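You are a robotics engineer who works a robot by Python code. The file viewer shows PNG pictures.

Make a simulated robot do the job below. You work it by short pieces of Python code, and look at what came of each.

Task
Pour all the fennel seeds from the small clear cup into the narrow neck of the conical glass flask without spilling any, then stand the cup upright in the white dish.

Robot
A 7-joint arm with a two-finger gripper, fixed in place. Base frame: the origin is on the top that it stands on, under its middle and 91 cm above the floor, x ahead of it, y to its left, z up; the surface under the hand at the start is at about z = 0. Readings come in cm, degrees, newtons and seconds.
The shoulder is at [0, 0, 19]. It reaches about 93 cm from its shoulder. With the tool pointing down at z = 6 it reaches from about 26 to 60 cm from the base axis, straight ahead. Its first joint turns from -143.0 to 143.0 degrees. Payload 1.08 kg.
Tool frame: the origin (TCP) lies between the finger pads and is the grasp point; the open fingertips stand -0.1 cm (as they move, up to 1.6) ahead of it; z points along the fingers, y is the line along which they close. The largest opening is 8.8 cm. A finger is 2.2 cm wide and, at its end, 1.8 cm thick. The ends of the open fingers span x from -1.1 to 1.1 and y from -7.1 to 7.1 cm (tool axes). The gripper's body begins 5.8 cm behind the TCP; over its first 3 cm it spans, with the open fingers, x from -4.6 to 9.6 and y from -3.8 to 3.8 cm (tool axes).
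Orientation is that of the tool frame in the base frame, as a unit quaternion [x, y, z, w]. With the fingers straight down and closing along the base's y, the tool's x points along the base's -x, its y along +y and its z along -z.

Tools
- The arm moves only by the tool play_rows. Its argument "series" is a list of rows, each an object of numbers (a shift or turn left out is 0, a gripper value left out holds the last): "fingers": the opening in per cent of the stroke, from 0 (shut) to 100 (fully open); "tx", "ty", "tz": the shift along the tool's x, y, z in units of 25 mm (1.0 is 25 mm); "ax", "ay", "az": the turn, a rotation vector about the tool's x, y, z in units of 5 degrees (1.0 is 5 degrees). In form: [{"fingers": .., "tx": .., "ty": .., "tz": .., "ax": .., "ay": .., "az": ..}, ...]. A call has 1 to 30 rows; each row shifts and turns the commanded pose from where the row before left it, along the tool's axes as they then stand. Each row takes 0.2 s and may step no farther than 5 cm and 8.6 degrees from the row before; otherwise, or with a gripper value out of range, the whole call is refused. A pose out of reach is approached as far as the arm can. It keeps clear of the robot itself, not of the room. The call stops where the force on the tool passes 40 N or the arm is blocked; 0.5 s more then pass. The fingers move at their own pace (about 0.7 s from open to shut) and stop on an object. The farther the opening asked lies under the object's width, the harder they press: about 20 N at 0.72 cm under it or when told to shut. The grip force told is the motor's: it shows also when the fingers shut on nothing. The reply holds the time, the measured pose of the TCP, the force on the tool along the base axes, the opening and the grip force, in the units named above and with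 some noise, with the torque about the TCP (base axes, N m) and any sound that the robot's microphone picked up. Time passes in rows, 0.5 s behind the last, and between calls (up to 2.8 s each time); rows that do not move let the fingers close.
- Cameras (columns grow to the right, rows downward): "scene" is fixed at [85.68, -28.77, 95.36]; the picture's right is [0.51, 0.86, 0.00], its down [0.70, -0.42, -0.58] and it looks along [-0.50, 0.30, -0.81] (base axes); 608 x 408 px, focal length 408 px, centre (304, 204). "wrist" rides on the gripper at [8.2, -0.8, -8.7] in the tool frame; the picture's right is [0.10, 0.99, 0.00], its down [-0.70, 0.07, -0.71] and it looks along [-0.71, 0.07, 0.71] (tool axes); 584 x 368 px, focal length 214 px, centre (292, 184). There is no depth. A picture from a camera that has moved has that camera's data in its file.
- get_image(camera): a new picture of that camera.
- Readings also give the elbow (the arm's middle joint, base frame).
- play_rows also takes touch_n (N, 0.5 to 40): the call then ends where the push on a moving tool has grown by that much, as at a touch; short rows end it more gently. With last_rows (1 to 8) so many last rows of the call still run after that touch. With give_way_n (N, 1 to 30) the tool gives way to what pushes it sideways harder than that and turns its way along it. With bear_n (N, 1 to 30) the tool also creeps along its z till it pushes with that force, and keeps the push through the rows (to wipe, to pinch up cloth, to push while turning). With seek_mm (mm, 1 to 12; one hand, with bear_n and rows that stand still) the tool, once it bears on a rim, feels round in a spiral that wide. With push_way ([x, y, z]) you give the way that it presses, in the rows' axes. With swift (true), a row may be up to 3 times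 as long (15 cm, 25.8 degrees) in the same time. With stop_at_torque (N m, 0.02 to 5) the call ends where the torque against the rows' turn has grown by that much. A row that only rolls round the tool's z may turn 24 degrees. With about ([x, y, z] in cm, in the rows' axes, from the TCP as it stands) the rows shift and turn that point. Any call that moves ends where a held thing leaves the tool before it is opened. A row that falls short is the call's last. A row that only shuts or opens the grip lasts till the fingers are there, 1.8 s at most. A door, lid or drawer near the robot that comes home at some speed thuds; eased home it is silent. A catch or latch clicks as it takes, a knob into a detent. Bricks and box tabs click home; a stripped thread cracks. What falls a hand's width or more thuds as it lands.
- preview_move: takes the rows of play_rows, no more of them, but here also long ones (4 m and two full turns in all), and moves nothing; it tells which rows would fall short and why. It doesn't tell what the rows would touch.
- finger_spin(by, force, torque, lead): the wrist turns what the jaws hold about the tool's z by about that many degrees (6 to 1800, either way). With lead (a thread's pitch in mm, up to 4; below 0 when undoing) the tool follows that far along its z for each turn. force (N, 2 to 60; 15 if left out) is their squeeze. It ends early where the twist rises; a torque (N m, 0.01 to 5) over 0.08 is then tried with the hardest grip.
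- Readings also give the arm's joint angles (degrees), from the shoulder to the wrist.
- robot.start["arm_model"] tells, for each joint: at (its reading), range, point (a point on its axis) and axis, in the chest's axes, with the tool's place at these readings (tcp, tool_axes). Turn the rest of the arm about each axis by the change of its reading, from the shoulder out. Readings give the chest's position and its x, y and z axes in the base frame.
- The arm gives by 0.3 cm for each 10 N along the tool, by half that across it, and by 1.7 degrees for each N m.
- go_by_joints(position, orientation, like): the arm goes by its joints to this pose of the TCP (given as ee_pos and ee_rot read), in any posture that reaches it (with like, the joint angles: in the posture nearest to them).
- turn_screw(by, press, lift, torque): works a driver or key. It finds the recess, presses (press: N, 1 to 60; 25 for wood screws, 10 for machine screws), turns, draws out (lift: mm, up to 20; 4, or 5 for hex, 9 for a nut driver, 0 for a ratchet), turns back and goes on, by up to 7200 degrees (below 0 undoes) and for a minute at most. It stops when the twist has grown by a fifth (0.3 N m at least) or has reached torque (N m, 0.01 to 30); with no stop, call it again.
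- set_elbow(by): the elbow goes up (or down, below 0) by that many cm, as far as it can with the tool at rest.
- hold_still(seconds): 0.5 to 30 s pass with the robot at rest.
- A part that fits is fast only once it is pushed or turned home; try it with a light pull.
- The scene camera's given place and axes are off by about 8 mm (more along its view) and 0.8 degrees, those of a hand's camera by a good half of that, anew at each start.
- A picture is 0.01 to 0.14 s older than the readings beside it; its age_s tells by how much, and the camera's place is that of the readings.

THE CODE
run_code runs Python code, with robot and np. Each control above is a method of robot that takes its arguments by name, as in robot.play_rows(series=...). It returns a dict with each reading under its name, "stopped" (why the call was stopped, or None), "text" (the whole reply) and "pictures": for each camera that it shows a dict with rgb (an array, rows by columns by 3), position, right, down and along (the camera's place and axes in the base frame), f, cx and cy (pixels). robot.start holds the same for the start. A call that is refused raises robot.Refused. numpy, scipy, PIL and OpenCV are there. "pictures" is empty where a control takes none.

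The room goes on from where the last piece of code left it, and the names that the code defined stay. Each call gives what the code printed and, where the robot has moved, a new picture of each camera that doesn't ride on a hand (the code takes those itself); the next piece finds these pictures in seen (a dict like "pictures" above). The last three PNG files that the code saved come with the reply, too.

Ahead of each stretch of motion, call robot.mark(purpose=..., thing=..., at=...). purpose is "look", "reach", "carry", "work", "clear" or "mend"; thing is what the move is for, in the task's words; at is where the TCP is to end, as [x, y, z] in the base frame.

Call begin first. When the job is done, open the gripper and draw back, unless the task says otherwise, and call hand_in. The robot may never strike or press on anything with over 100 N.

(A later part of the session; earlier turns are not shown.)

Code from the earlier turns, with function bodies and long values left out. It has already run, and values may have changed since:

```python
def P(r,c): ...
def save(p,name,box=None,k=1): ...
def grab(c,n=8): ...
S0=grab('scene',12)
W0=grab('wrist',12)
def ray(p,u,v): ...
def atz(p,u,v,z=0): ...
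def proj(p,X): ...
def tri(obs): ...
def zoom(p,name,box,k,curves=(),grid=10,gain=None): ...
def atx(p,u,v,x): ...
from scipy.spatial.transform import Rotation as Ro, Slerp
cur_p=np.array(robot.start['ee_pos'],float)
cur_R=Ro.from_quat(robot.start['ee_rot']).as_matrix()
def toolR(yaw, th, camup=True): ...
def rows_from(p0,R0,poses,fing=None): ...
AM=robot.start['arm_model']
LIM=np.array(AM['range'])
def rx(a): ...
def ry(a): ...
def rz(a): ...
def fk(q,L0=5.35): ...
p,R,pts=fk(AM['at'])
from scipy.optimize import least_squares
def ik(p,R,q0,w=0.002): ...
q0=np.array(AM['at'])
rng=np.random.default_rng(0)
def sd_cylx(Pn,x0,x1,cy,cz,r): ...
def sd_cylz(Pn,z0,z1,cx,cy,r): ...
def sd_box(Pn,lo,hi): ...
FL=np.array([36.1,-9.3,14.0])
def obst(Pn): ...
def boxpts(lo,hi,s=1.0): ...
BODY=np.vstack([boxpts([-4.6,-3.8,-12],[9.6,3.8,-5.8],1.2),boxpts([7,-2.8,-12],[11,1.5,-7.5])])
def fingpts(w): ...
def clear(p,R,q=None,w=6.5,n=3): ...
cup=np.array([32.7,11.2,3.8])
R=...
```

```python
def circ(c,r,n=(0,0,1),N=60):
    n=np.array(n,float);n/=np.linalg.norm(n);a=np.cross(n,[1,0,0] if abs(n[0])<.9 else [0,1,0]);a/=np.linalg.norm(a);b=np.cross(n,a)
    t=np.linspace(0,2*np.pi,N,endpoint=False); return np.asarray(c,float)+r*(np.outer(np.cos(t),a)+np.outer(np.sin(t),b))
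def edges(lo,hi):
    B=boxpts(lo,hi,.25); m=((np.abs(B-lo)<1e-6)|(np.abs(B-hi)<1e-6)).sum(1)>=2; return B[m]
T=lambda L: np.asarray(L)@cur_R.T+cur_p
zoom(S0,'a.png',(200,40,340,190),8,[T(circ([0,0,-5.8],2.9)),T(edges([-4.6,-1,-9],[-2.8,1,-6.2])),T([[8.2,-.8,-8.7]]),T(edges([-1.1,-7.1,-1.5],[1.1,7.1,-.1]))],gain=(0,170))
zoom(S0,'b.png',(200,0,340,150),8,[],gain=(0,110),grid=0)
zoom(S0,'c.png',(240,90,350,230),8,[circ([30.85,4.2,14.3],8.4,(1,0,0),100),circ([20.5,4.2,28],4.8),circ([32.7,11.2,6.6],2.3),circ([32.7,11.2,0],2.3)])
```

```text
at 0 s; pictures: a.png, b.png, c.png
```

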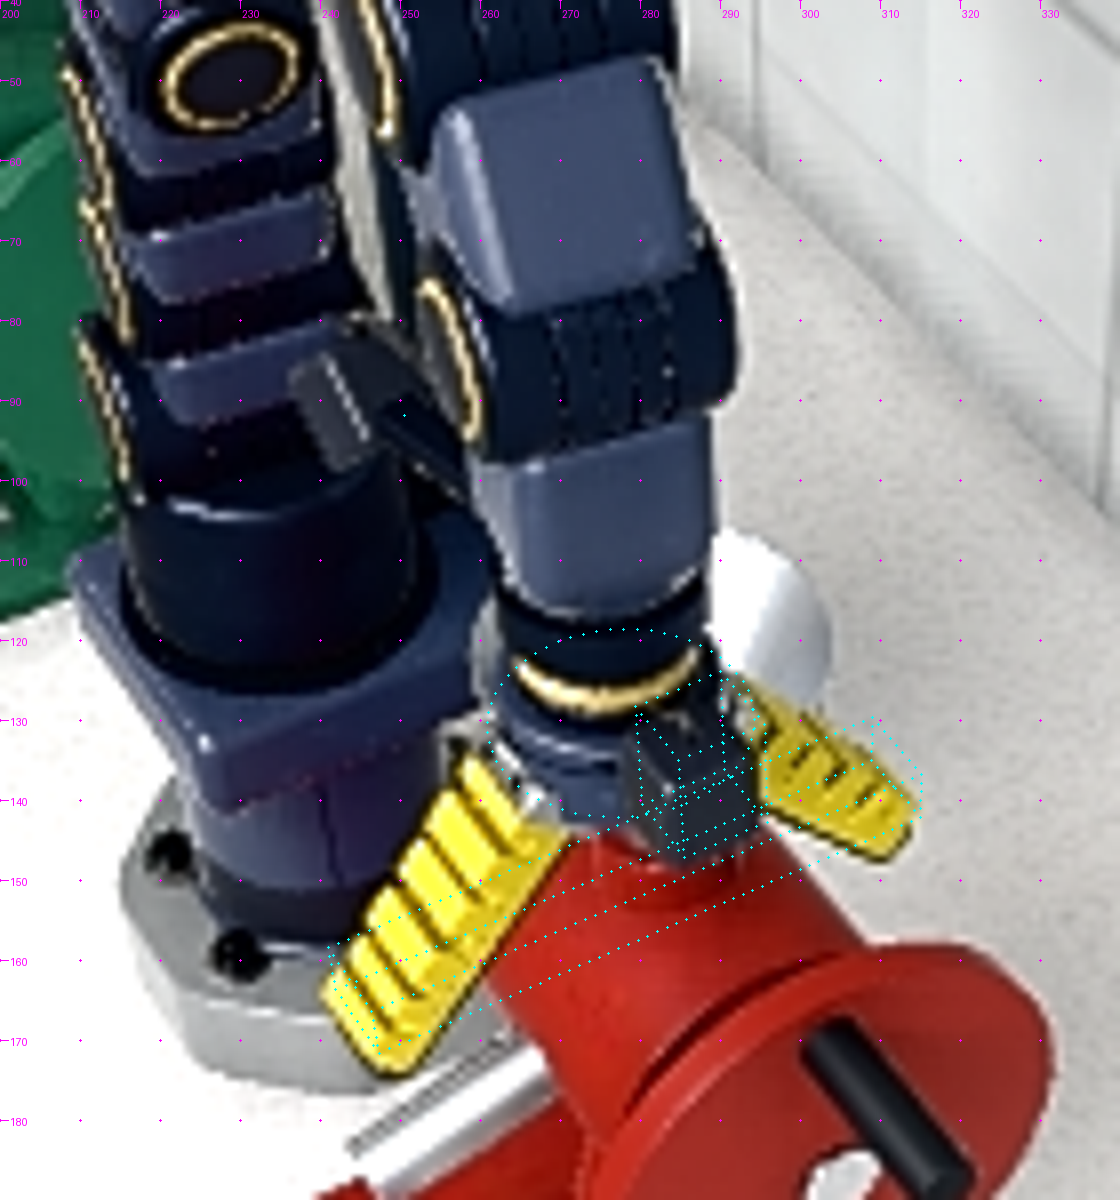

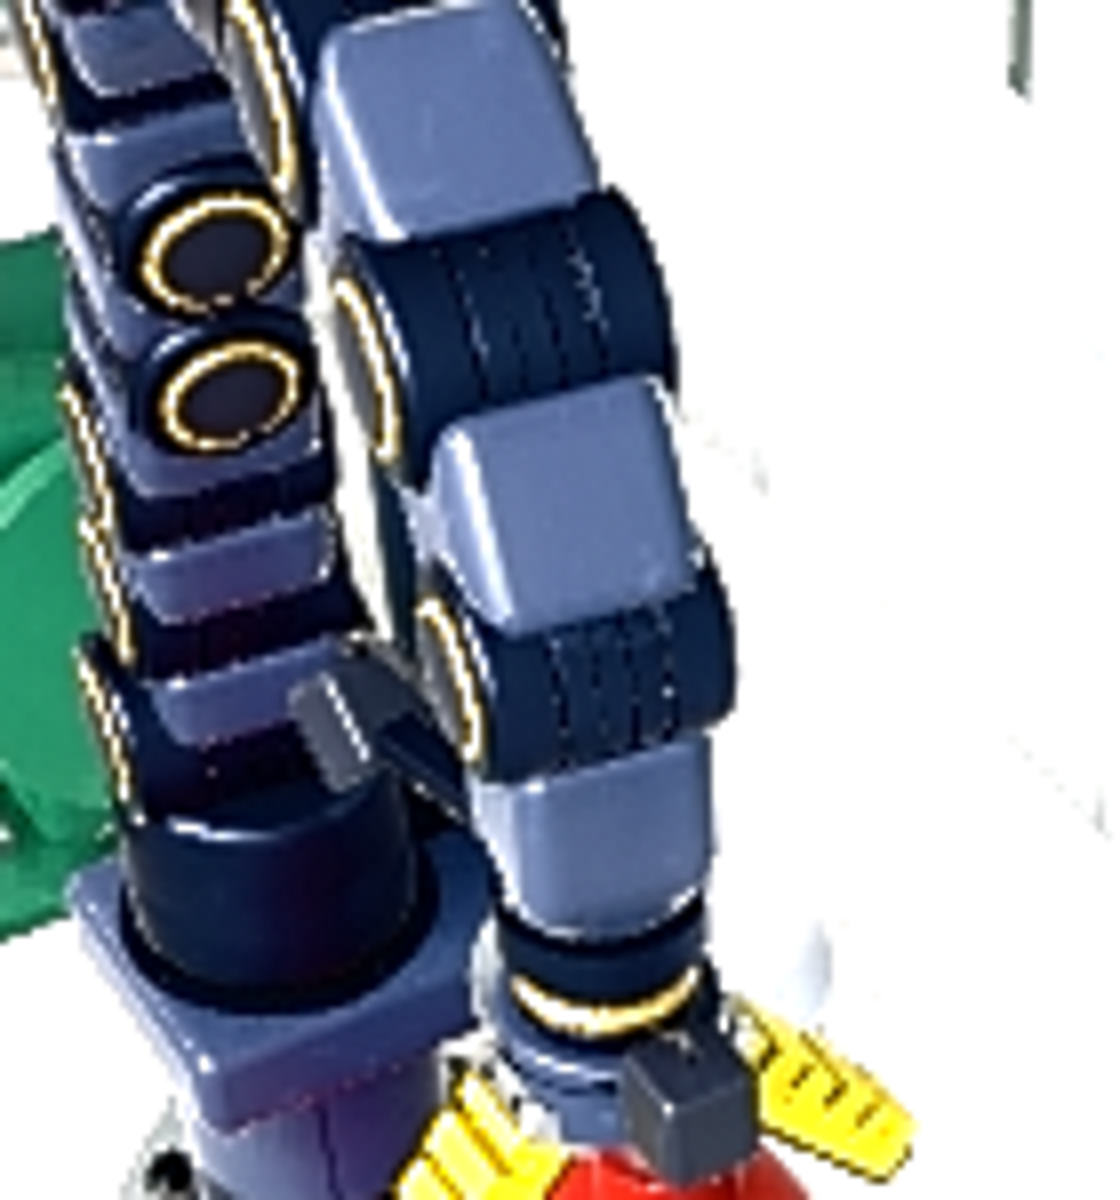

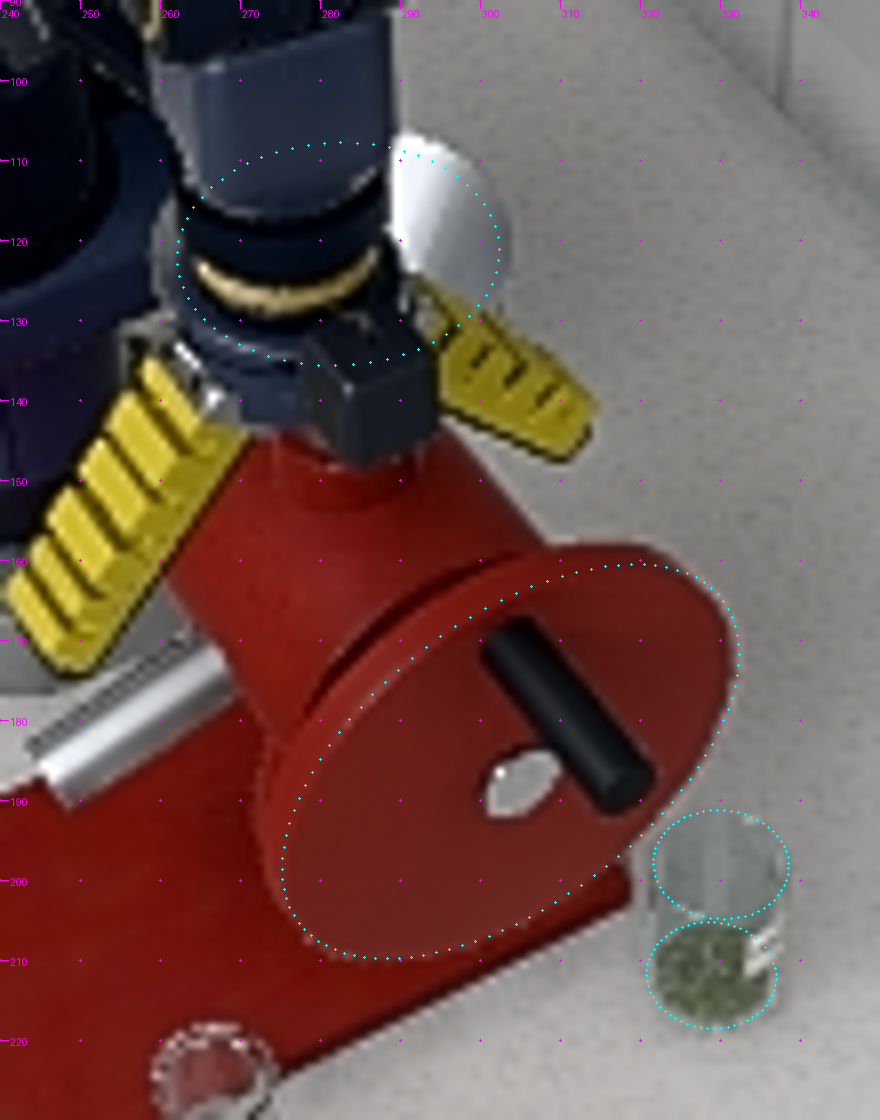

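```python
BODY=np.vstack([np.vstack([circ([0,0,z],3.0,N=20) for z in np.linspace(-5.8,-17,8)]),boxpts([-1.5,-3.8,-8.8],[1.5,3.8,-5.8]),boxpts([-4.6,-1.4,-9],[-2,1.4,-5.8]),boxpts([2,-2.3,-11],[7.5,1.3,-7]),boxpts([7,-2.9,-12],[11,1.5,-7.5])])
def obst(Pn):
    o={}
    o['wheel']=sd_cylx(Pn,29,30.9,4.2,14.3,8.5); o['handle']=sd_cylx(Pn,30,37.6,3.9,21,1.1)
    o['body']=sd_cylx(Pn,14,29,4.2,14.5,6.0); o['hopper']=sd_cylz(Pn,20,28.5,20.5,4.2,5.6)
    o['ped']=sd_box(Pn,[14,-2,0],[27,10,14]); o['plate']=sd_box(Pn,[12.5,-16,0],[28.6,10.4,1.2])
    o['flask']=np.min([sd_cylz(Pn,0,h,FL[0],FL[1],r) for h,r in ((FL[2],1.95),(10.5,2.3),(8,2.9),(5.5,3.6),(3,4.3))],0)
    o['wall']=39-Pn[:,1]; o['table']=Pn[:,2]; o['bottle']=sd_cylz(Pn,0,15.8,85.2,7.4,3.4)
    return o
def clear(p,R,q=None,w=6.5,n=3):
    res={}
    for nm,L,rad in (('hand',BODY@R.T+p,0),('fing',fingpts(w)@R.T+p,0))+((('arm',fk(q)[2][2:],4.2),) if q is not None else ()):
        for k,v in obst(L).items(): res[nm+'-'+k]=round(float(v.min()-rad),1)
    return sorted(res.items(),key=lambda t:t[1])[:n]
from scipy.interpolate import CubicSpline, PchipInterpolator
def sim(keys,q,w=6.5,n=3):
    for a,b in zip(keys[:-1],keys[1:]):
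        a=np.array(a,float);b=np.array(b,float)
        for j,t in enumerate(np.linspace(0,1,n*3+1)[1:]):
            k=a+(b-a)*t;R=toolR(k[3],k[4]);q,e=ik(k[:3],R,q)
            if j%3==2: print(k.round(0),q.round(0),round(e,2),clear(k[:3],R,q,w,2))
    return q
q=sim([[38.9,-6.1,39.6,-180,0],[44,7,31,-155,35],[39.5,19.3,11,-130,58],[32.7,11.2,4.4,-130,58]],q0)
q=sim([[32.7,11.2,4.4,-130,58],[44,12,9,-125,55],[46,-4,19,-100,25],[36,-7,19,-90,-15],[36,-6.5,18,-90,-70],[40,-7,22,-90,0],[66,1,14,-40,55],[71.2,1.8,4.8,-35,58]],q,4.6)
```

```text
[  41.   -2.   37. -172.   12.] [  2.  11.  -0.  13.  -1.  35. -10.] 0.0 [('arm-hopper', 11.6), ('fing-handle', 13.7)]
[  42.    3.   34. -163.   23.] [ -6.  15.  -0.  10.  -5.  39. -12.] 0.79 [('arm-hopper', 10.3), ('fing-handle', 11.4)]
[  44.    7.   31. -155.   35.] [-14.  17.   0.   9.  -9.  39. -14.] 3.72 [('arm-hopper', 9.7), ('fing-handle', 10.7)]
[  42.   11.   24. -147.   43.] [-22.  20.   1.   9. -12.  39. -16.] 3.17 [('fing-handle', 6.6), ('arm-hopper', 8.2)]
[  41.   15.   18. -138.   50.] [-31.  24.   2.   8. -15.  39. -17.] 3.32 [('arm-hopper', 6.7), ('fing-wheel', 8.0)]
[  40.   19.   11. -130.   58.] [-39.  28.   3.   6. -18.  39. -20.] 4.27 [('arm-wall', 4.5), ('arm-hopper', 4.9)]
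[  37.   17.    9. -130.   58.] [-38.  29.   3.   7. -18.  39. -19.] 2.15 [('arm-hopper', 4.2), ('arm-wall', 5.8)]
[  35.   14.    7. -130.   58.] [-37.  30.   3.   7. -18.  39. -19.] 0.08 [('arm-hopper', 3.2), ('fing-wheel', 4.5)]
[  33.   11.    4. -130.   58.] [-37.  29.   4.  11. -19.  35. -17.] 0.0 [('hand-wheel', 1.1), ('fing-table', 2.9)]
[  36.   11.    6. -128.   57.] [-35.  30.   3.   7. -21.  38. -22.] 0.0 [('arm-hopper', 2.9), ('fing-wheel', 3.5)]
[  40.   12.    7. -127.   56.] [-35.  30.   4.   5. -24.  39. -28.] 0.96 [('arm-hopper', 2.5), ('fing-wheel', 5.2)]
[  44.   12.    9. -125.   55.] [-34.  30.   3.   4. -27.  39. -33.] 2.42 [('arm-hopper', 2.5), ('fing-table', 7.3)]
[  45.    7.   12. -117.   45.] [-32.  26.   6.   9. -32.  34. -39.] 0.0 [('hand-handle', 5.8), ('arm-hopper', 5.8)]
[  45.    1.   16. -108.   35.] [-28.  20.   9.  15. -39.  28. -45.] 0.0 [('fing-handle', 3.9), ('hand-handle', 4.8)]
[  46.   -4.   19. -100.   25.] [-21.  16.  12.  18. -43.  24. -58.] 0.0 [('fing-handle', 5.7), ('hand-handle', 6.2)]
[ 43.  -5.  19. -97.  12.] [-15.  12.  16.  22. -45.  20. -63.] 0.0 [('fing-flask', 4.4), ('hand-handle', 5.3)]
[ 39.  -6.  19. -93.  -2.] [ -7.  10.  22.  24. -44.  18. -75.] 0.0 [('fing-flask', 3.7), ('fing-wheel', 3.8)]
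[ 36.  -7.  19. -90. -15.] [  1.   8.  27.  25. -42.  19. -90.] 0.0 [('fing-wheel', 2.0), ('fing-flask', 3.5)]
[ 36.  -7.  19. -90. -33.] [   1.   10.   33.   22.  -29.   22. -110.] 0.0 [('fing-wheel', 1.7), ('fing-flask', 3.2)]
[ 36.  -7.  18. -90. -52.] [   0.   14.   36.   18.  -11.   28. -128.] 0.0 [('fing-wheel', 1.5), ('fing-flask', 3.2)]
[ 36.  -6.  18. -90. -70.] [   1.   19.   34.   15.   10.   34. -142.] 0.0 [('fing-wheel', 1.5), ('fing-flask', 3.2)]
[ 37.  -7.  19. -90. -47.] [   0.   13.   33.   19.  -11.   27. -124.] 0.0 [('fing-wheel', 2.5), ('fing-flask', 3.8)]
[ 39.  -7.  21. -90. -23.] [  -1.   10.   27.   22.  -26.   22. -104.] 0.0 [('fing-wheel', 3.9), ('fing-flask', 5.0)]
[ 40.  -7.  22. -90.   0.] [ -6.   9.  18.  23. -37.  20. -82.] 0.0 [('fing-wheel', 5.5), ('fing-flask', 6.7)]
[ 49.  -4.  19. -73.  18.] [-17.  15.  12.  19. -42.  20. -86.] 0.0 [('fing-flask', 7.8), ('hand-handle', 8.3)]
[ 57.  -2.  17. -57.  37.] [-20.  20.   7.  16. -54.  17. -84.] 0.0 [('arm-hopper', 8.4), ('arm-handle', 12.2)]
[ 66.   1.  14. -40.  55.] [-19.  25.   3.  12. -76.  14. -73.] 0.0 [('arm-hopper', 5.5), ('arm-handle', 10.4)]
[ 68.   1.  11. -38.  56.] [-18.  28.   3.  10. -75.  14. -75.] 0.0 [('arm-hopper', 4.0), ('arm-handle', 8.0)]
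[ 69.   2.   8. -37.  57.] [-16.  31.   1.   7. -72.  14. -80.] 0.0 [('arm-hopper', 1.2), ('arm-handle', 5.0)]
[ 71.   2.   5. -35.  58.] [-12.  36.  -1.   0. -65.  15. -94.] 0.0 [('arm-hopper', -4.3), ('arm-wheel', -0.2)]
at 0 s; pictures: none, as the robot has not moved
```

```python
for th in (45,50,55,60,65,70):
  for yaw in (-30,-20,-10,0,10,20):
    R=toolR(yaw,th);p=np.array([71.2,1.8,5.0])
    q,e=ik(p,R,np.array([-5,30,0,7,-60*(-yaw/30),10,-160+(-yaw*2.)]))
    print(th,yaw,q.round(0),round(e,2),clear(p,R,q,4.6,2))
```

```text
45 -30 [  -8.   36.   -2.   -2.  -39.   16. -121.] 0.01 [('arm-hopper', -3.7), ('arm-handle', 0.2)]
45 -20 [  -6.   32.   -1.    4.  -40.   10. -124.] 0.0 [('arm-hopper', -0.1), ('arm-handle', 2.7)]
45 -10 [  -7.   31.    1.    6.  -30.    7. -141.] 0.0 [('arm-hopper', 1.3), ('fing-table', 3.3)]
45 0 [  -0.   31.   -1.    7.   -7.    5. -171.] 0.0 [('arm-hopper', 1.8), ('fing-table', 3.3)]
45 10 [  30.   35.  -20.    1.  -17.    9. -172.] 0.78 [('arm-hopper', 1.7), ('fing-table', 3.3)]
45 20 [  35.   34.  -23.    3.  -21.    7. -172.] 3.34 [('arm-hopper', 2.8), ('fing-table', 3.3)]
50 -30 [  -9.   34.   -2.    2.  -52.   14. -106.] 0.0 [('arm-hopper', -2.1), ('arm-handle', 1.4)]
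50 -20 [ -14.   32.    4.    6.  -55.    8. -109.] 0.0 [('arm-hopper', 0.4), ('arm-handle', 2.7)]
50 -10 [ -21.   32.   11.    7.  -34.    4. -139.] 0.0 [('arm-hopper', 0.9), ('arm-handle', 2.6)]
50 0 [  -5.   30.    2.    9.  -10.    1. -169.] 0.0 [('arm-hopper', 2.3), ('fing-table', 3.3)]
50 10 [  33.   35.  -21.    2.  -18.    7. -172.] 0.25 [('arm-hopper', 2.3), ('fing-table', 3.3)]
50 20 [  37.   34.  -24.    4.  -22.    4. -172.] 2.86 [('arm-hopper', 3.2), ('fing-table', 3.3)]
55 -30 [-11.  34.  -0.   4. -66.  12. -92.] 0.0 [('arm-hopper', -1.6), ('arm-handle', 1.6)]
55 -20 [ -30.   34.   14.    5.  -56.    6. -108.] 0.0 [('arm-hopper', -1.3), ('arm-handle', 1.6)]
55 -10 [ -31.   33.   17.    6.  -30.    2. -142.] 0.0 [('arm-hopper', -0.6), ('arm-handle', 1.1)]
55 0 [  -9.   30.    5.   10.   -9.   -2. -172.] 0.0 [('arm-hopper', 2.4), ('fing-table', 3.3)]
55 10 [  12.   31.   -8.    9.  -52.   -2. -132.] 0.02 [('arm-hopper', 2.4), ('fing-table', 3.3)]
55 20 [  38.   35.  -24.    4.  -23.    2. -172.] 2.43 [('fing-table', 3.3), ('arm-hopper', 3.6)]
60 -30 [-14.  34.   1.   5. -79.  12. -79.] 0.0 [('arm-hopper', -1.7), ('arm-handle', 1.5)]
60 -20 [ 15.  34. -17.   5. -88.  12. -78.] 0.0 [('arm-hopper', -1.2), ('arm-handle', -0.7)]
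60 -10 [ -38.   35.   21.    5.  -25.    0. -143.] 0.0 [('arm-hopper', -2.4), ('arm-handle', -0.2)]
60 0 [ -13.   30.    8.   11.   -9.   -5. -172.] 0.0 [('arm-hopper', 2.1), ('arm-handle', 2.2)]
60 10 [  23.   32.  -15.    9.  -12.   -3. -172.] 0.0 [('arm-hopper', 2.4), ('fing-table', 3.4)]
60 20 [  12.   31.   -4.    9.  -68.   -7. -126.] 0.01 [('arm-hopper', 1.9), ('fing-table', 3.4)]
65 -30 [-17.  34.   3.   5. -90.  12. -68.] 0.0 [('arm-hopper', -2.3), ('arm-handle', 1.3)]
65 -20 [ 20.  35. -20.   5. -99.  13. -72.] 0.0 [('arm-handle', -2.7), ('arm-hopper', -1.9)]
65 -10 [  32.   37.  -25.    4. -105.   10.  -78.] 0.01 [('arm-handle', -0.6), ('arm-wheel', -0.0)]
65 0 [ -15.   31.   10.   11.   -9.   -8. -172.] 0.0 [('arm-handle', 1.2), ('arm-hopper', 1.4)]
65 10 [  18.   31.  -11.   10.  -13.   -7. -172.] 0.0 [('arm-hopper', 2.1), ('hand-table', 3.3)]
65 20 [  17.   32.   -8.    9.  -52.   -8. -142.] 0.01 [('arm-hopper', 2.0), ('hand-table', 3.3)]
70 -30 [ -10.   35.   -3.    5. -100.   14.  -59.] 0.0 [('arm-hopper', -2.8), ('arm-handle', 0.3)]
70 -20 [  21.   37.  -20.    4. -109.   14.  -65.] 0.0 [('arm-handle', -4.1), ('arm-hopper', -2.0)]
70 -10 [ -42.   37.   23.    5.    9.   -4. -172.] 0.13 [('arm-hopper', -3.5), ('arm-wheel', -1.5)]
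70 0 [ -17.   32.   11.   11.   -9.  -10. -172.] 0.0 [('arm-handle', -0.3), ('arm-hopper', 0.5)]
70 10 [  13.   32.   -8.   11.  -14.  -10. -172.] 0.0 [('arm-hopper', 1.5), ('hand-table', 2.7)]
70 20 [  20.   33.   -9.    9.  -43.  -10. -152.] 0.01 [('arm-hopper', 1.9), ('hand-table', 2.7)]
at 0 s; pictures: none, as the robot has not moved
```

```python
CR=np.array([[0.104,0.9946,0],[-0.7014,0.0736,-0.7089],[-0.7051,0.0734,0.7053]]).T; CP=np.array([8.2,-.8,-8.7])
BODY=np.vstack([np.vstack([circ([0,0,z],3.0,N=20) for z in np.linspace(-5.8,-17,8)]),boxpts([-1.5,-3.8,-8.8],[1.5,3.8,-5.8]),boxpts([-4.6,-1.4,-9],[-2,1.4,-5.8]),boxpts([2,-2.3,-11.5],[8,1.3,-8]),boxpts([-2.2,-1.3,-2.6],[2.2,1.3,.2])@CR.T+CP])
for yw in (-112,-120):
    print(yw)
    q=sim([[38.9,-6.1,39.6,-180,0],[41,10,28,-135,28],[37,18,11,yw,50],[32.7,11.2,4.4,yw,57],[40,11,7.5,yw,52],[46,2,12,-105,35]],q0)
```

```text
-112
[  40.   -1.   36. -165.    9.] [ -0.   9.  -0.  16.  -2.  32. -15.] 0.0 [('arm-hopper', 11.9), ('fing-handle', 12.5)]
[  40.    5.   32. -150.   19.] [ -7.  13.  -2.  14.  -3.  34. -21.] 0.0 [('fing-handle', 9.3), ('fing-wheel', 10.5)]
[  41.   10.   28. -135.   28.] [-14.  16.  -5.  11.  -6.  37. -26.] 0.0 [('fing-handle', 7.6), ('fing-wheel', 9.0)]
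[  40.   13.   22. -127.   35.] [-18.  19.  -7.  12.  -7.  36. -26.] 0.0 [('fing-wheel', 5.8), ('fing-handle', 5.9)]
[  38.   15.   17. -120.   43.] [-22.  22.  -8.  11. -11.  36. -25.] 0.0 [('fing-wheel', 4.7), ('arm-hopper', 7.2)]
[  37.   18.   11. -112.   50.] [-27.  27.  -9.   9. -17.  37. -24.] 0.0 [('arm-wall', 2.5), ('arm-hopper', 5.1)]
[  36.   16.    9. -112.   52.] [-25.  26. -10.  11. -16.  35. -22.] 0.0 [('arm-wall', 4.1), ('fing-wheel', 4.2)]
[  34.   13.    7. -112.   55.] [-23.  27. -11.  13. -16.  33. -20.] 0.0 [('fing-wheel', 3.2), ('hand-wheel', 3.7)]
[  33.   11.    4. -112.   57.] [-22.  27. -12.  14. -17.  32. -17.] 0.0 [('hand-wheel', 1.2), ('fing-ped', 1.8)]
[  35.   11.    5. -112.   55.] [-21.  27. -11.  13. -19.  33. -20.] 0.0 [('fing-wheel', 2.5), ('fing-ped', 2.9)]
[  38.   11.    6. -112.   54.] [-20.  27. -10.  11. -21.  34. -24.] 0.0 [('fing-wheel', 2.4), ('arm-hopper', 4.4)]
[  40.   11.    8. -112.   52.] [-20.  28.  -9.  10. -23.  35. -27.] 0.0 [('fing-wheel', 3.5), ('arm-hopper', 4.2)]
[  42.    8.    9. -110.   46.] [-15.  25. -10.  12. -22.  31. -32.] 0.0 [('hand-handle', 3.9), ('fing-wheel', 5.2)]
[  44.    5.   10. -107.   41.] [-10.  23. -10.  14. -21.  28. -38.] 0.0 [('hand-handle', 4.6), ('arm-hopper', 6.5)]
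[  46.    2.   12. -105.   35.] [ -6.  22. -10.  15. -20.  26. -45.] 0.0 [('fing-handle', 5.6), ('hand-handle', 5.8)]
-120
[  40.   -1.   36. -165.    9.] [ -0.   9.  -0.  16.  -2.  32. -15.] 0.0 [('arm-hopper', 11.9), ('fing-handle', 12.5)]
[  40.    5.   32. -150.   19.] [ -7.  13.  -2.  14.  -3.  34. -21.] 0.0 [('fing-handle', 9.3), ('fing-wheel', 10.5)]
[  41.   10.   28. -135.   28.] [-14.  16.  -5.  11.  -6.  37. -26.] 0.0 [('fing-handle', 7.6), ('fing-wheel', 9.0)]
[  40.   13.   22. -130.   35.] [-18.  19.  -6.  11.  -7.  36. -24.] 0.0 [('fing-handle', 5.8), ('fing-wheel', 6.0)]
[  38.   15.   17. -125.   43.] [-22.  23.  -7.  10. -10.  37. -22.] 0.0 [('fing-wheel', 5.1), ('arm-hopper', 6.9)]
[  37.   18.   11. -120.   50.] [-27.  27.  -7.   7. -15.  39. -20.] 0.0 [('arm-wall', 3.5), ('arm-hopper', 4.6)]
[  36.   16.    9. -120.   52.] [-25.  27.  -8.   9. -14.  37. -19.] 0.0 [('fing-wheel', 4.6), ('arm-hopper', 4.6)]
[  34.   13.    7. -120.   55.] [-23.  27.  -9.  11. -14.  35. -17.] 0.0 [('fing-wheel', 3.6), ('hand-wheel', 3.9)]
[  33.   11.    4. -120.   57.] [-21.  28. -10.  13. -15.  33. -15.] 0.0 [('hand-wheel', 1.5), ('fing-ped', 2.4)]
[  35.   11.    5. -120.   55.] [-21.  28.  -9.  11. -17.  34. -18.] 0.0 [('fing-wheel', 2.8), ('fing-ped', 3.6)]
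[  38.   11.    6. -120.   54.] [-20.  28.  -8.   9. -19.  36. -21.] 0.0 [('fing-wheel', 3.0), ('arm-hopper', 3.9)]
[  40.   11.    8. -120.   52.] [-20.  29.  -7.   7. -21.  37. -25.] 0.0 [('arm-hopper', 3.4), ('fing-wheel', 4.0)]
[  42.    8.    9. -115.   46.] [-15.  26.  -9.  11. -21.  33. -30.] 0.0 [('hand-handle', 4.0), ('arm-hopper', 5.0)]
[  44.    5.   10. -110.   41.] [-10.  24. -10.  13. -20.  29. -37.] 0.0 [('hand-handle', 4.5), ('arm-hopper', 6.3)]
[  46.    2.   12. -105.   35.] [ -6.  22. -10.  15. -20.  26. -45.] 0.0 [('fing-handle', 5.6), ('hand-handle', 5.8)]
at 0 s; pictures: none, as the robot has not moved
```

```python
def aty(p,u,v,y):
    d=ray(p,u,v); return p['position']+d*(y-p['position'][1])/d[1]
print('wall things',aty(S0,366,0,39),aty(S0,328,12,25),aty(S0,600,103,39),aty(S0,557,135,25))
def ease(t,a=0.3):
    # trapezoid-like smooth speed profile
    u=np.linspace(0,1,2001); v=np.minimum(1,np.minimum(u,1-u)/a); v=np.sin(v*np.pi/2); s=np.cumsum(v); s=(s-s[0])/(s[-1]-s[0]); return np.interp(t,u,s)
def spl(keys,n,a=0.3,wt=None):
    K=np.array(keys,float); wt=np.array([1,1,1,.2,.2]+[0]*(K.shape[1]-5)) if wt is None else wt
    d=np.r_[0,np.cumsum(np.linalg.norm(np.diff(K,axis=0)*wt,axis=1))]; d/=d[-1]
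    f=PchipInterpolator(d,K); return f(ease(np.arange(1,n+1)/n,a))
def poses(ks): return [(k[:3].copy(),toolR(k[3],k[4])) for k in ks]
last=robot.start
def check(ps,w=6.5,every=2):
    q=np.array(last['joint angles'],float)
    for i,(p,R) in enumerate(ps):
        q,e=ik(p,R,q)
        if i%every==every-1 or i==len(ps)-1: print(i,p.round(1),q.round(0),round(e,2),clear(p,R,q,w,2))
    print(robot.preview_move(series=rows_from(cur_p,cur_R,ps))['text'])
def play(ps,fing=None,**kw):
    global cur_p,cur_R,last
    r=robot.play_rows(series=rows_from(cur_p,cur_R,ps,fing),**kw); last=r
    mp=np.array(r['ee_pos']);mR=Ro.from_quat(r['ee_rot']).as_matrix()
    print(r['text']); print('stopped',r['stopped'],'err',mp-ps[-1][0],np.degrees(Ro.from_matrix(mR@ps[-1][1].T).as_rotvec()))
    if r['stopped']: cur_p,cur_R=mp,mR
    else: cur_p,cur_R=np.array(ps[-1][0]),ps[-1][1]
    return r
V={}
def snap(name,n=8):
    w=grab('wrist',n); s=grab('scene',n)
    V[name]=dict(w=w,s=s,p=np.array(last['ee_pos']),R=Ro.from_quat(last['ee_rot']).as_matrix(),q=np.array(last['joint angles'])); return w,s
V['0']=dict(w=W0,s=S0,p=cur_p.copy(),R=cur_R.copy(),q=q0)
kA=[41,11,25,-132,31]
ps=poses(spl([[*cur_p,-180,0],[40.3,3.5,33.5,-154,15],kA],12))
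check(ps)
robot.mark(purpose="reach",thing="small clear cup",at=[32.7,11.2,4.4])
play(ps,fing=np.linspace(100,80,13)[1:])
w,s=snap('A')
save(w,'a.png',None,2.5); zoom(s,'b.png',(200,20,440,280),4,[circ([20.5,4.2,28],5.4)],grid=20)
```

```text
wall things [ 3.838 39.    40.397] [ 7.102 25.    42.704] [65.786 39.    51.379] [67.771 25.    52.972]
1 [39.2 -4.3 38.8] [  5.   7.   1.  17.  -2.  31. -10.] 0.0 [('arm-hopper', 12.5), ('fing-hopper', 14.9)]
3 [39.8 -0.4 36.5] [ -0.   9.  -0.  16.  -2.  33. -15.] 0.0 [('arm-hopper', 12.0), ('fing-hopper', 13.1)]
5 [40.3  3.4 33.6] [ -5.  11.  -2.  15.  -2.  34. -19.] 0.0 [('fing-handle', 10.7), ('arm-hopper', 11.3)]
7 [40.7  6.8 30.3] [-10.  14.  -3.  13.  -3.  35. -23.] 0.0 [('fing-handle', 8.5), ('fing-wheel', 9.8)]
9 [40.9  9.8 26.7] [-14.  17.  -5.  12.  -5.  36. -25.] 0.0 [('fing-handle', 6.6), ('fing-wheel', 8.0)]
11 [41. 11. 25.] [-15.  18.  -6.  11.  -7.  36. -26.] 0.0 [('fing-handle', 6.4), ('fing-wheel', 7.4)]
every row is in reach
t: 2.8
ee_pos: [40.84, 11.03, 24.96]
ee_rot: [-0.39, 0.88, -0.107, -0.248]
contact_force: [0.2, 0.2, 0.4]
wrist_torque: [-0.01, 0.0, -0.02]
width: 7.12
gripper_force: 2.5
joint angles: [-8.8, 17.8, -10.1, 10.9, -1.0, 36.6, -25.8]
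elbow: [31.88, 13.06, 50.78]
joints allow a turn about the tool's z of: [190.0, -150.0]
chest position: [0.12, 0.03, 27.58]
chest axes: [[1.0, 0.0, 0.0], [0.0, 1.0, 0.0], [0.0, 0.0, 1.0]]
stopped None err [-0.16  0.03 -0.04] [-0.061  0.451 -0.277]
at 3 s; pictures: scene, a.png, b.png
```

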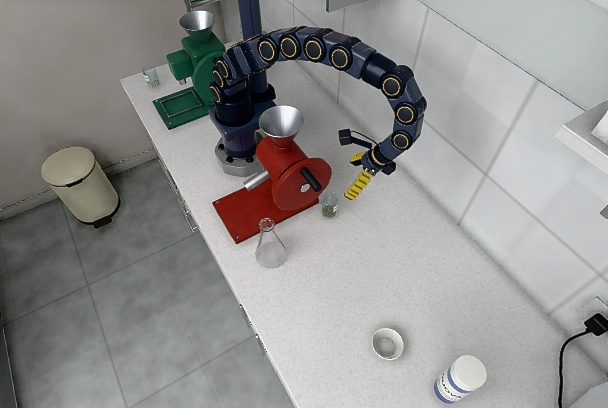

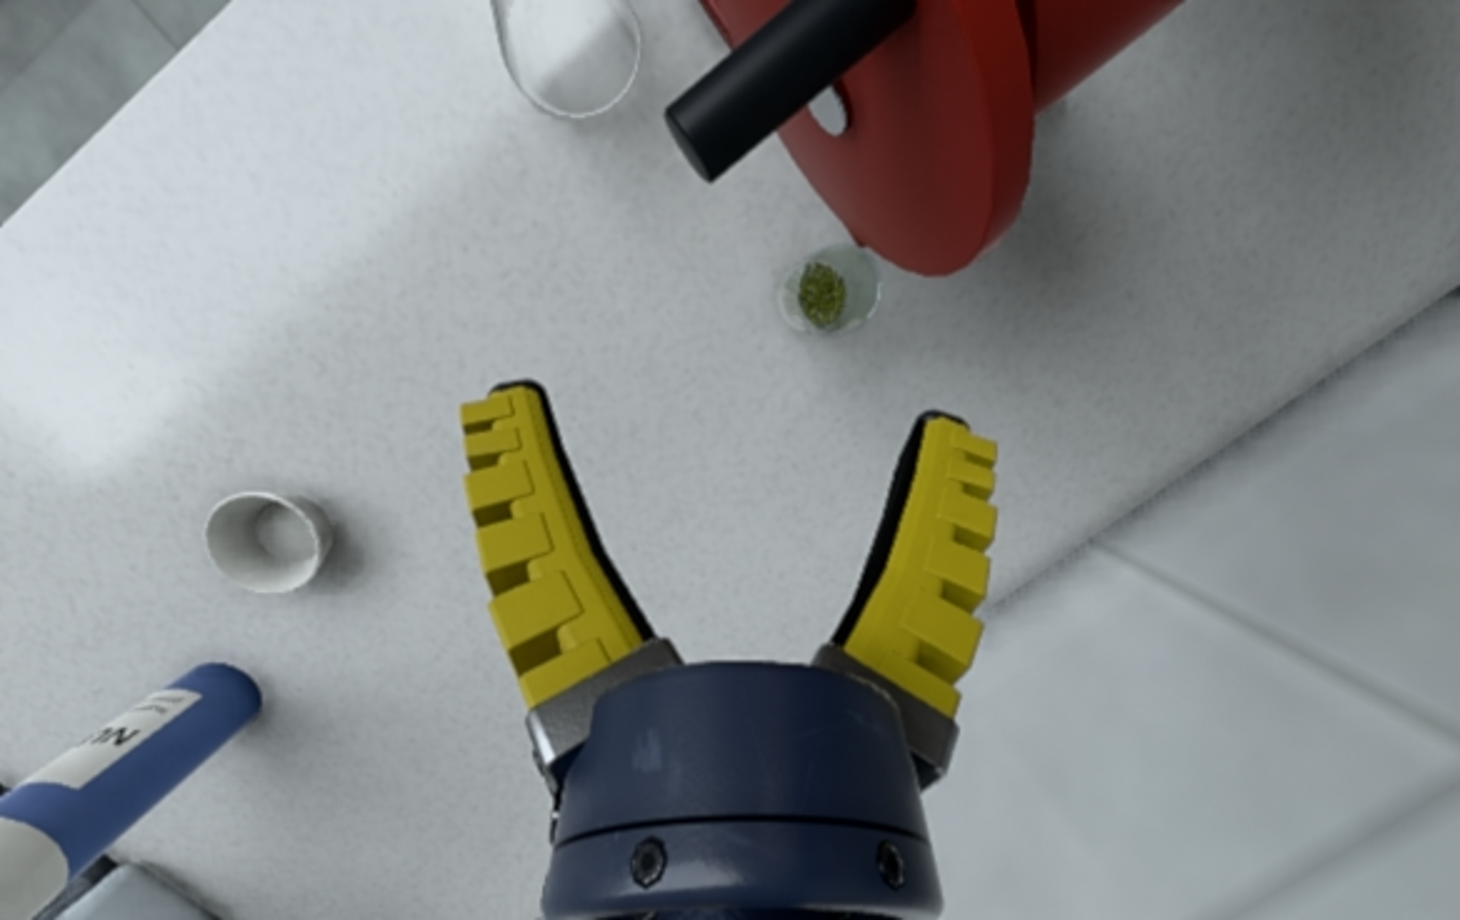

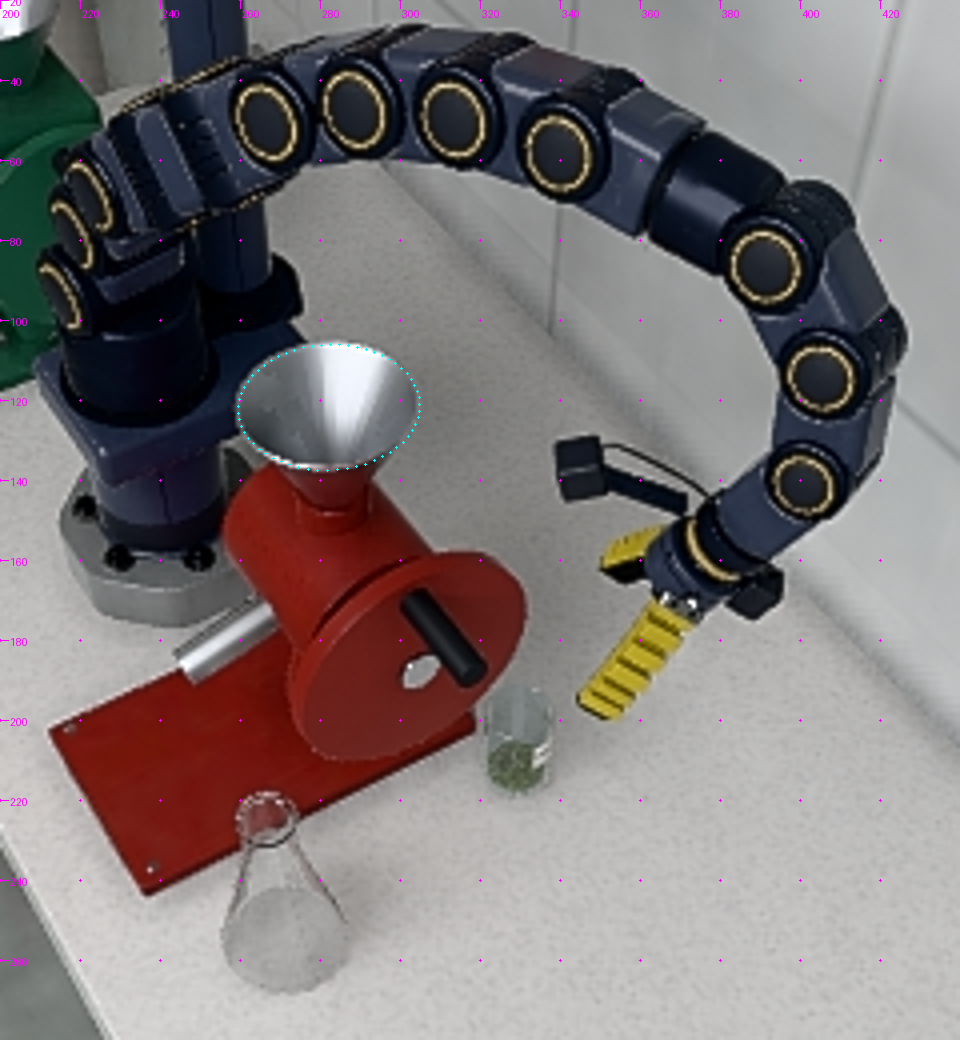

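```python
WA=V['A']['w'];SA=V['A']['s']
p,R,_=fk(np.array(last['joint angles'])); print(p,last['ee_pos'],np.degrees(Ro.from_matrix(R@V['A']['R'].T).as_rotvec()))
cur=[circ([30.85,4.2,14.3],8.4,(1,0,0),150),circ([37.55,3.96,21.04],.95,(1,0,0),30),circ([32.7,11.2,6.6],2.3),circ([32.7,11.2,0],2.3),circ([36.1,-9.3,0],4.2),circ([71.25,1.8,2.4],3.6),circ([71.25,1.8,.4],2.3)]
zoom(WA,'a.png',(180,0,440,150),6,cur,grid=20)
zoom(WA,'b.png',(295,80,370,150),14,[],gain=(40,190))
zoom(WA,'c.png',(70,180,150,250),12,cur,gain=(40,190))
```

```text
[40.77  10.988 25.008] [40.84, 11.03, 24.96] [ 0.076 -0.287  0.164]
at 3 s; pictures: a.png, b.png, c.png
```

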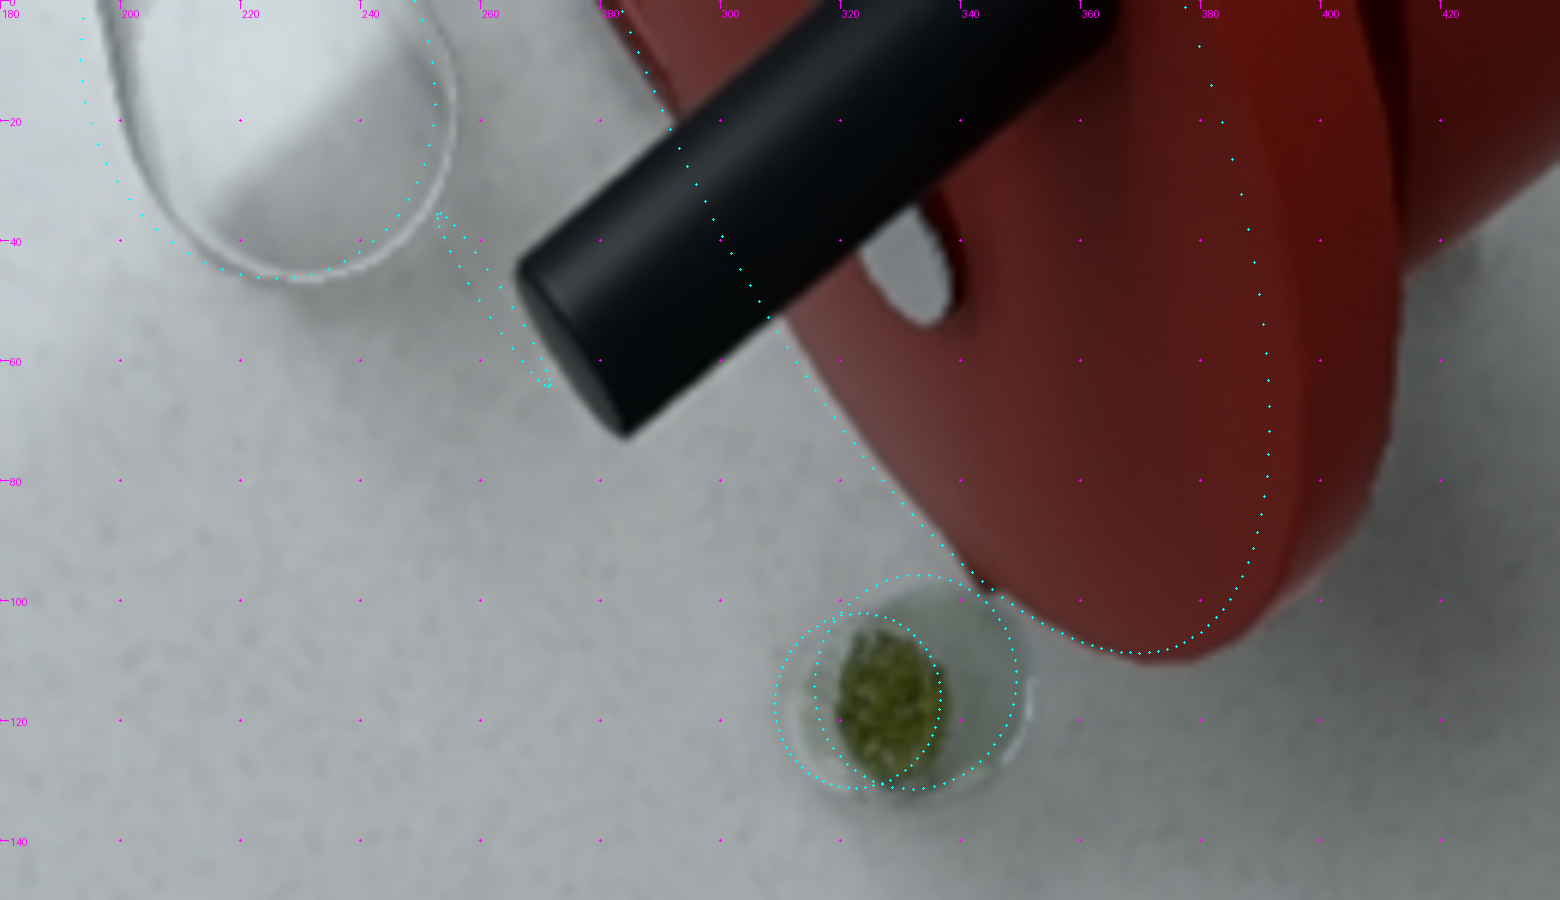

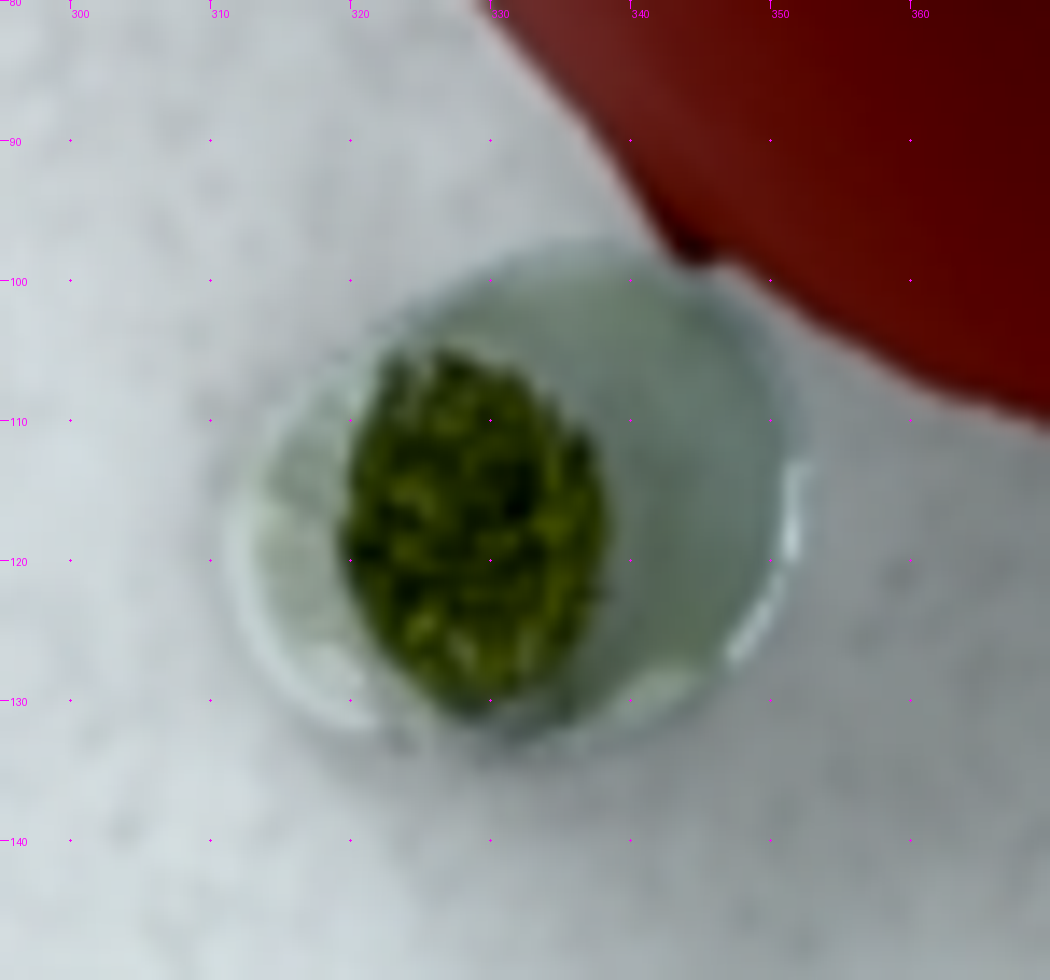

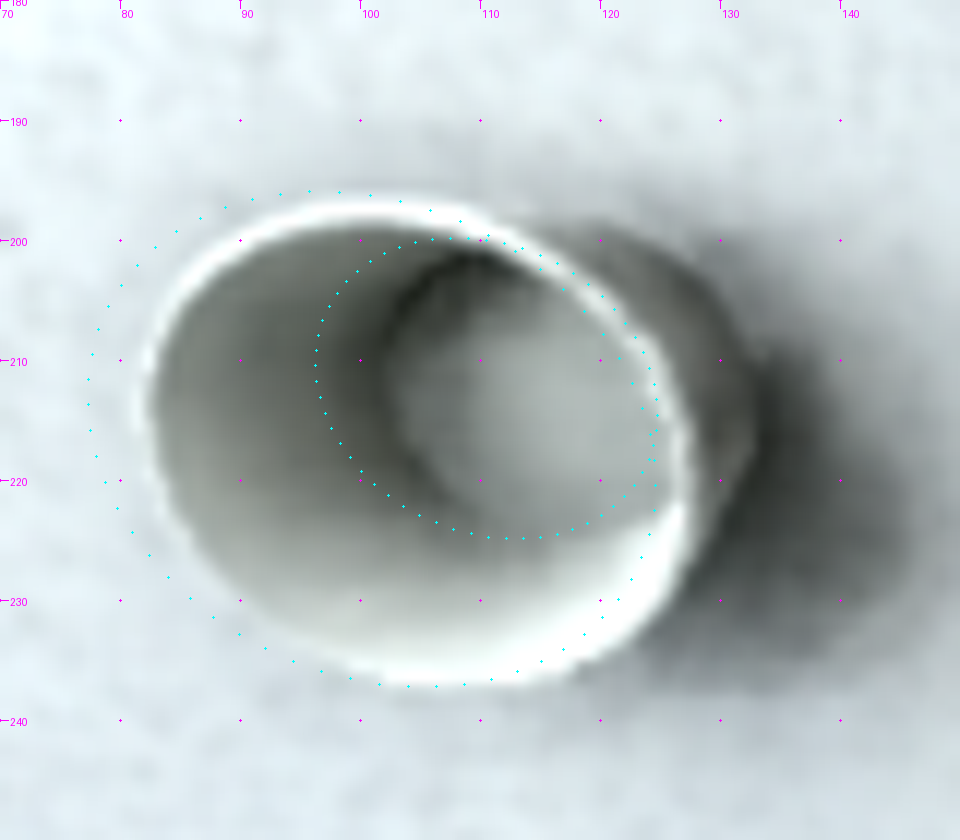

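```python
OBS=[]
def add(view,cam,name,pts,box=(0,0),k=1,sig=0.5):
    OBS.append((view,cam,name,np.array(pts,float)/k+np.array(box[:2]),sig))
add('0','s','fm_mid',[(428,135),(315,228),(548,225),(425,343),(345,168),(520,170),(530,290)],(240,210),16)
add('0','s','fb',[(240,705),(510,935),(765,730),(500,508),(300,850),(690,865)],(240,210),16)
add('0','s','ct',[(335,450),(622,460),(480,338),(432,560)],(300,170),16)
add('0','s','cb',[(465,785),(595,700)],(300,170),16)
add('0','s','dr',[(410,218),(200,430),(480,712),(692,480),(590,285),(300,645),(250,285),(640,650)],(360,315),16,.3)
add('0','s','df',[(410,352),(575,510),(440,670),(258,490),(520,400)],(360,315),16)
add('0','s','wh',[(331.5,172),(287,210),(310,202),(322,190),(275,197)],sig=.7)
add('0','s','he',[(321.8,186.6),(316.5,191.8),(320,190.2)])
add('0','w','fm_in',[(205,65),(125,165),(215,277),(297,178),(150,92),(270,100),(155,245),(275,245)],(240,0),7)
add('0','w','fb',[(412,70),(385,190),(320,260)],(240,0),7,.7)
add('0','w','ct',[(1295,40),(1230,150)],(240,0),7,1)
add('0','w','dr',[(275,132),(154,225),(265,305),(387,215)],(280,150),10)
add('0','w','he',[(920,452),(1000,487),(1042,480)],(240,0),7)
add('A','w','fb',[(455,110),(305,280),(160,205),(410,230),(430,20)],(180,0),6)
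add('A','w','he',[(515,265),(627,440),(555,362),(585,340)],(180,0),6,.7)
add('A','w','wh',[(1300,400),(1160,665),(900,490),(780,320),(1215,0),(625,0)],(180,0),6,1)
add('A','w','ct',[(808,470),(600,240),(560,748),(740,665),(760,320),(420,310)],(295,80),14)
add('A','w','cb',[(225,550),(290,700),(270,410)],(295,80),14)
add('A','w','dr',[(370,210),(143,410),(440,678),(682,460),(560,280),(200,280),(230,600),(640,620)],(70,180),12)
add('A','w','df',[(390,380),(470,520),(440,270)],(70,180),12,1)
PAR=dict(wt=np.zeros(3),wr=np.zeros(3),st=np.zeros(3),sr=np.zeros(3),cup=np.array([32.5,11.4,2.3,6.6,2.3]),fl=np.array([36,-9.2,4.2,14,1.55,1.8,1.9]),dish=np.array([71,1.8,2.6,3.5,.4,2.4]),wh=np.array([30.6,4.2,14.3,8.4]),he=np.array([37,4.2,21,1.]),z0=np.zeros(1))
def circles(P_):
    c,f,d,w,h=P_['cup'],P_['fl'],P_['dish'],P_['wh'],P_['he'];z0=P_['z0'][0];U=(0,0,1);X=(1,0,0)
    return dict(ct=([c[0],c[1],c[3]],c[2],U),cb=([c[0],c[1],z0],c[4],U),fb=([f[0],f[1],z0+.15],f[2],U),fm_in=([f[0],f[1],f[3]],f[4],U),fm_mid=([f[0],f[1],f[3]],f[5],U),fm_out=([f[0],f[1],f[3]],f[6],U),
      dr=([d[0],d[1],d[2]],d[3],U),df=([d[0],d[1],d[4]],d[5],U),wh=(w[:3],w[3],X),he=(h[:3],h[3],X))
def camc(view,cam,P_=None):
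    P_=P_ or PAR; p=dict(V[view][cam]); M=np.stack([p['right'],p['down'],p['along']],1)
    t,r=(P_['wt'],P_['wr']) if cam=='w' else (P_['st'],P_['sr'])
    if cam=='w' and 'v'+view in P_: t=t+P_['v'+view][:3]; r=r+P_['v'+view][3:]
    p['position']=p['position']+M@t; M=M@Ro.from_rotvec(np.radians(r)).as_matrix()
    p['right'],p['down'],p['along']=M.T; return p
def cres(p,uv,c,r,n):
    # Sampson distance of pixels to the projected circle
    n=np.array(n,float);n/=np.linalg.norm(n);a=np.cross(n,[1,0,0] if abs(n[0])<.9 else [0,1,0]);a/=np.linalg.norm(a);b=np.cross(n,a)
    C=proj(p,circ(c,r,n,240)); D=np.roll(C,-1,0)-C
    t=np.clip(((uv[:,None]-C)*D).sum(2)/(D*D).sum(1),0,1); E=uv[:,None]-(C+t[...,None]*D); d=np.linalg.norm(E,axis=2); i=d.argmin(1);j=np.arange(len(uv))
    return d[j,i]*np.sign(E[j,i,0]*D[i,1]-E[j,i,1]*D[i,0])
EXTRA=[]
def BA(show=True):
    for v in V: PAR.setdefault('v'+v,np.zeros(6))
    keys=list(PAR);sz=np.cumsum([0]+[len(PAR[k]) for k in keys])
    un=lambda x:{k:x[sz[i]:sz[i+1]] for i,k in enumerate(keys)}
    def f(x,det=False):
        P_=un(x);C=circles(P_);cams={};res=[]
        for v,c,nm,uv,sg in OBS:
            if (v,c) not in cams: cams[v,c]=camc(v,c,P_)
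            e=cres(cams[v,c],uv,*C[nm]);res.append(e/sg)
            if det: print(v,c,nm,'rms',np.sqrt((e**2).mean()).round(2),end='; ')
        res+=[P_['wt']/.3,P_['wr']/.35,P_['st']/np.array([.6,.6,1.2]),P_['sr']/.6,P_['z0']/.05,[(P_['dish'][4]-.35)/.2]]
        res+=[P_['v'+v]/np.array([.05]*3+[.12]*3) for v in V]
        res+=[g(P_) for g in EXTRA]
        return np.concatenate(res)
    r=least_squares(f,np.concatenate([PAR[k] for k in keys]),loss='soft_l1',f_scale=1.5)
    PAR.update(un(r.x)); sd=un(np.sqrt(np.diag(np.linalg.pinv(r.jac.T@r.jac))))
    if show:
        f(r.x,True);print()
        for k in keys: print(k,PAR[k],'+-',sd[k].round(2))
BA()
```

```text
code14:58: RuntimeWarning: invalid value encountered in sqrt
  PAR.update(un(r.x)); sd=un(np.sqrt(np.diag(np.linalg.pinv(r.jac.T@r.jac))))
0 s fm_mid rms 0.26; 0 s fb rms 0.95; 0 s ct rms 0.23; 0 s cb rms 0.35; 0 s dr rms 0.2; 0 s df rms 0.16; 0 s wh rms 0.6; 0 s he rms 0.27; 0 w fm_in rms 0.14; 0 w fb rms 0.89; 0 w ct rms 0.73; 0 w dr rms 0.29; 0 w he rms 0.35; A w fb rms 0.56; A w he rms 0.46; A w wh rms 0.51; A w ct rms 0.19; A w cb rms 0.21; A w dr rms 0.35; A w df rms 0.84; 
wt [-0.152 -0.375 -0.484] +- [0.17 0.28 0.26]
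wr [0.025 0.435 0.099] +- [0.21 0.22 0.25]
st [ 0.319 -0.164  0.396] +- [0.46 0.48 0.88]
sr [ 0.286 -0.237  0.423] +- [0.26 0.25 0.27]
cup [32.042 11.33   2.371  6.711  2.413] +- [0.2  0.25 0.04 0.25 0.09]
fl [35.414 -9.152  4.078 14.239  1.582  1.806 -6.949] +- [0.16 0.17 0.06 0.21 0.03 0.06  nan]
dish [70.475  1.915  2.64   3.43   0.313  2.239] +- [0.37 0.28 0.17 0.03 0.17 0.06]
wh [30.574  4.129 15.147  8.279] +- [0.22 0.23 0.36 0.11]
he [36.894  4.27  20.901  1.047] +- [0.16 0.2  0.2  0.04]
z0 [-0.] +- [0.05]
v0 [ 0.016  0.    -0.015  0.037  0.032 -0.019] +- [0.05 0.05 0.05 0.11 0.11 0.11]
vA [-0.021 -0.009  0.005 -0.034  0.008  0.031] +- [0.05 0.05 0.05 0.11 0.11 0.11]
at 3 s; pictures: none, as the robot has not moved
```

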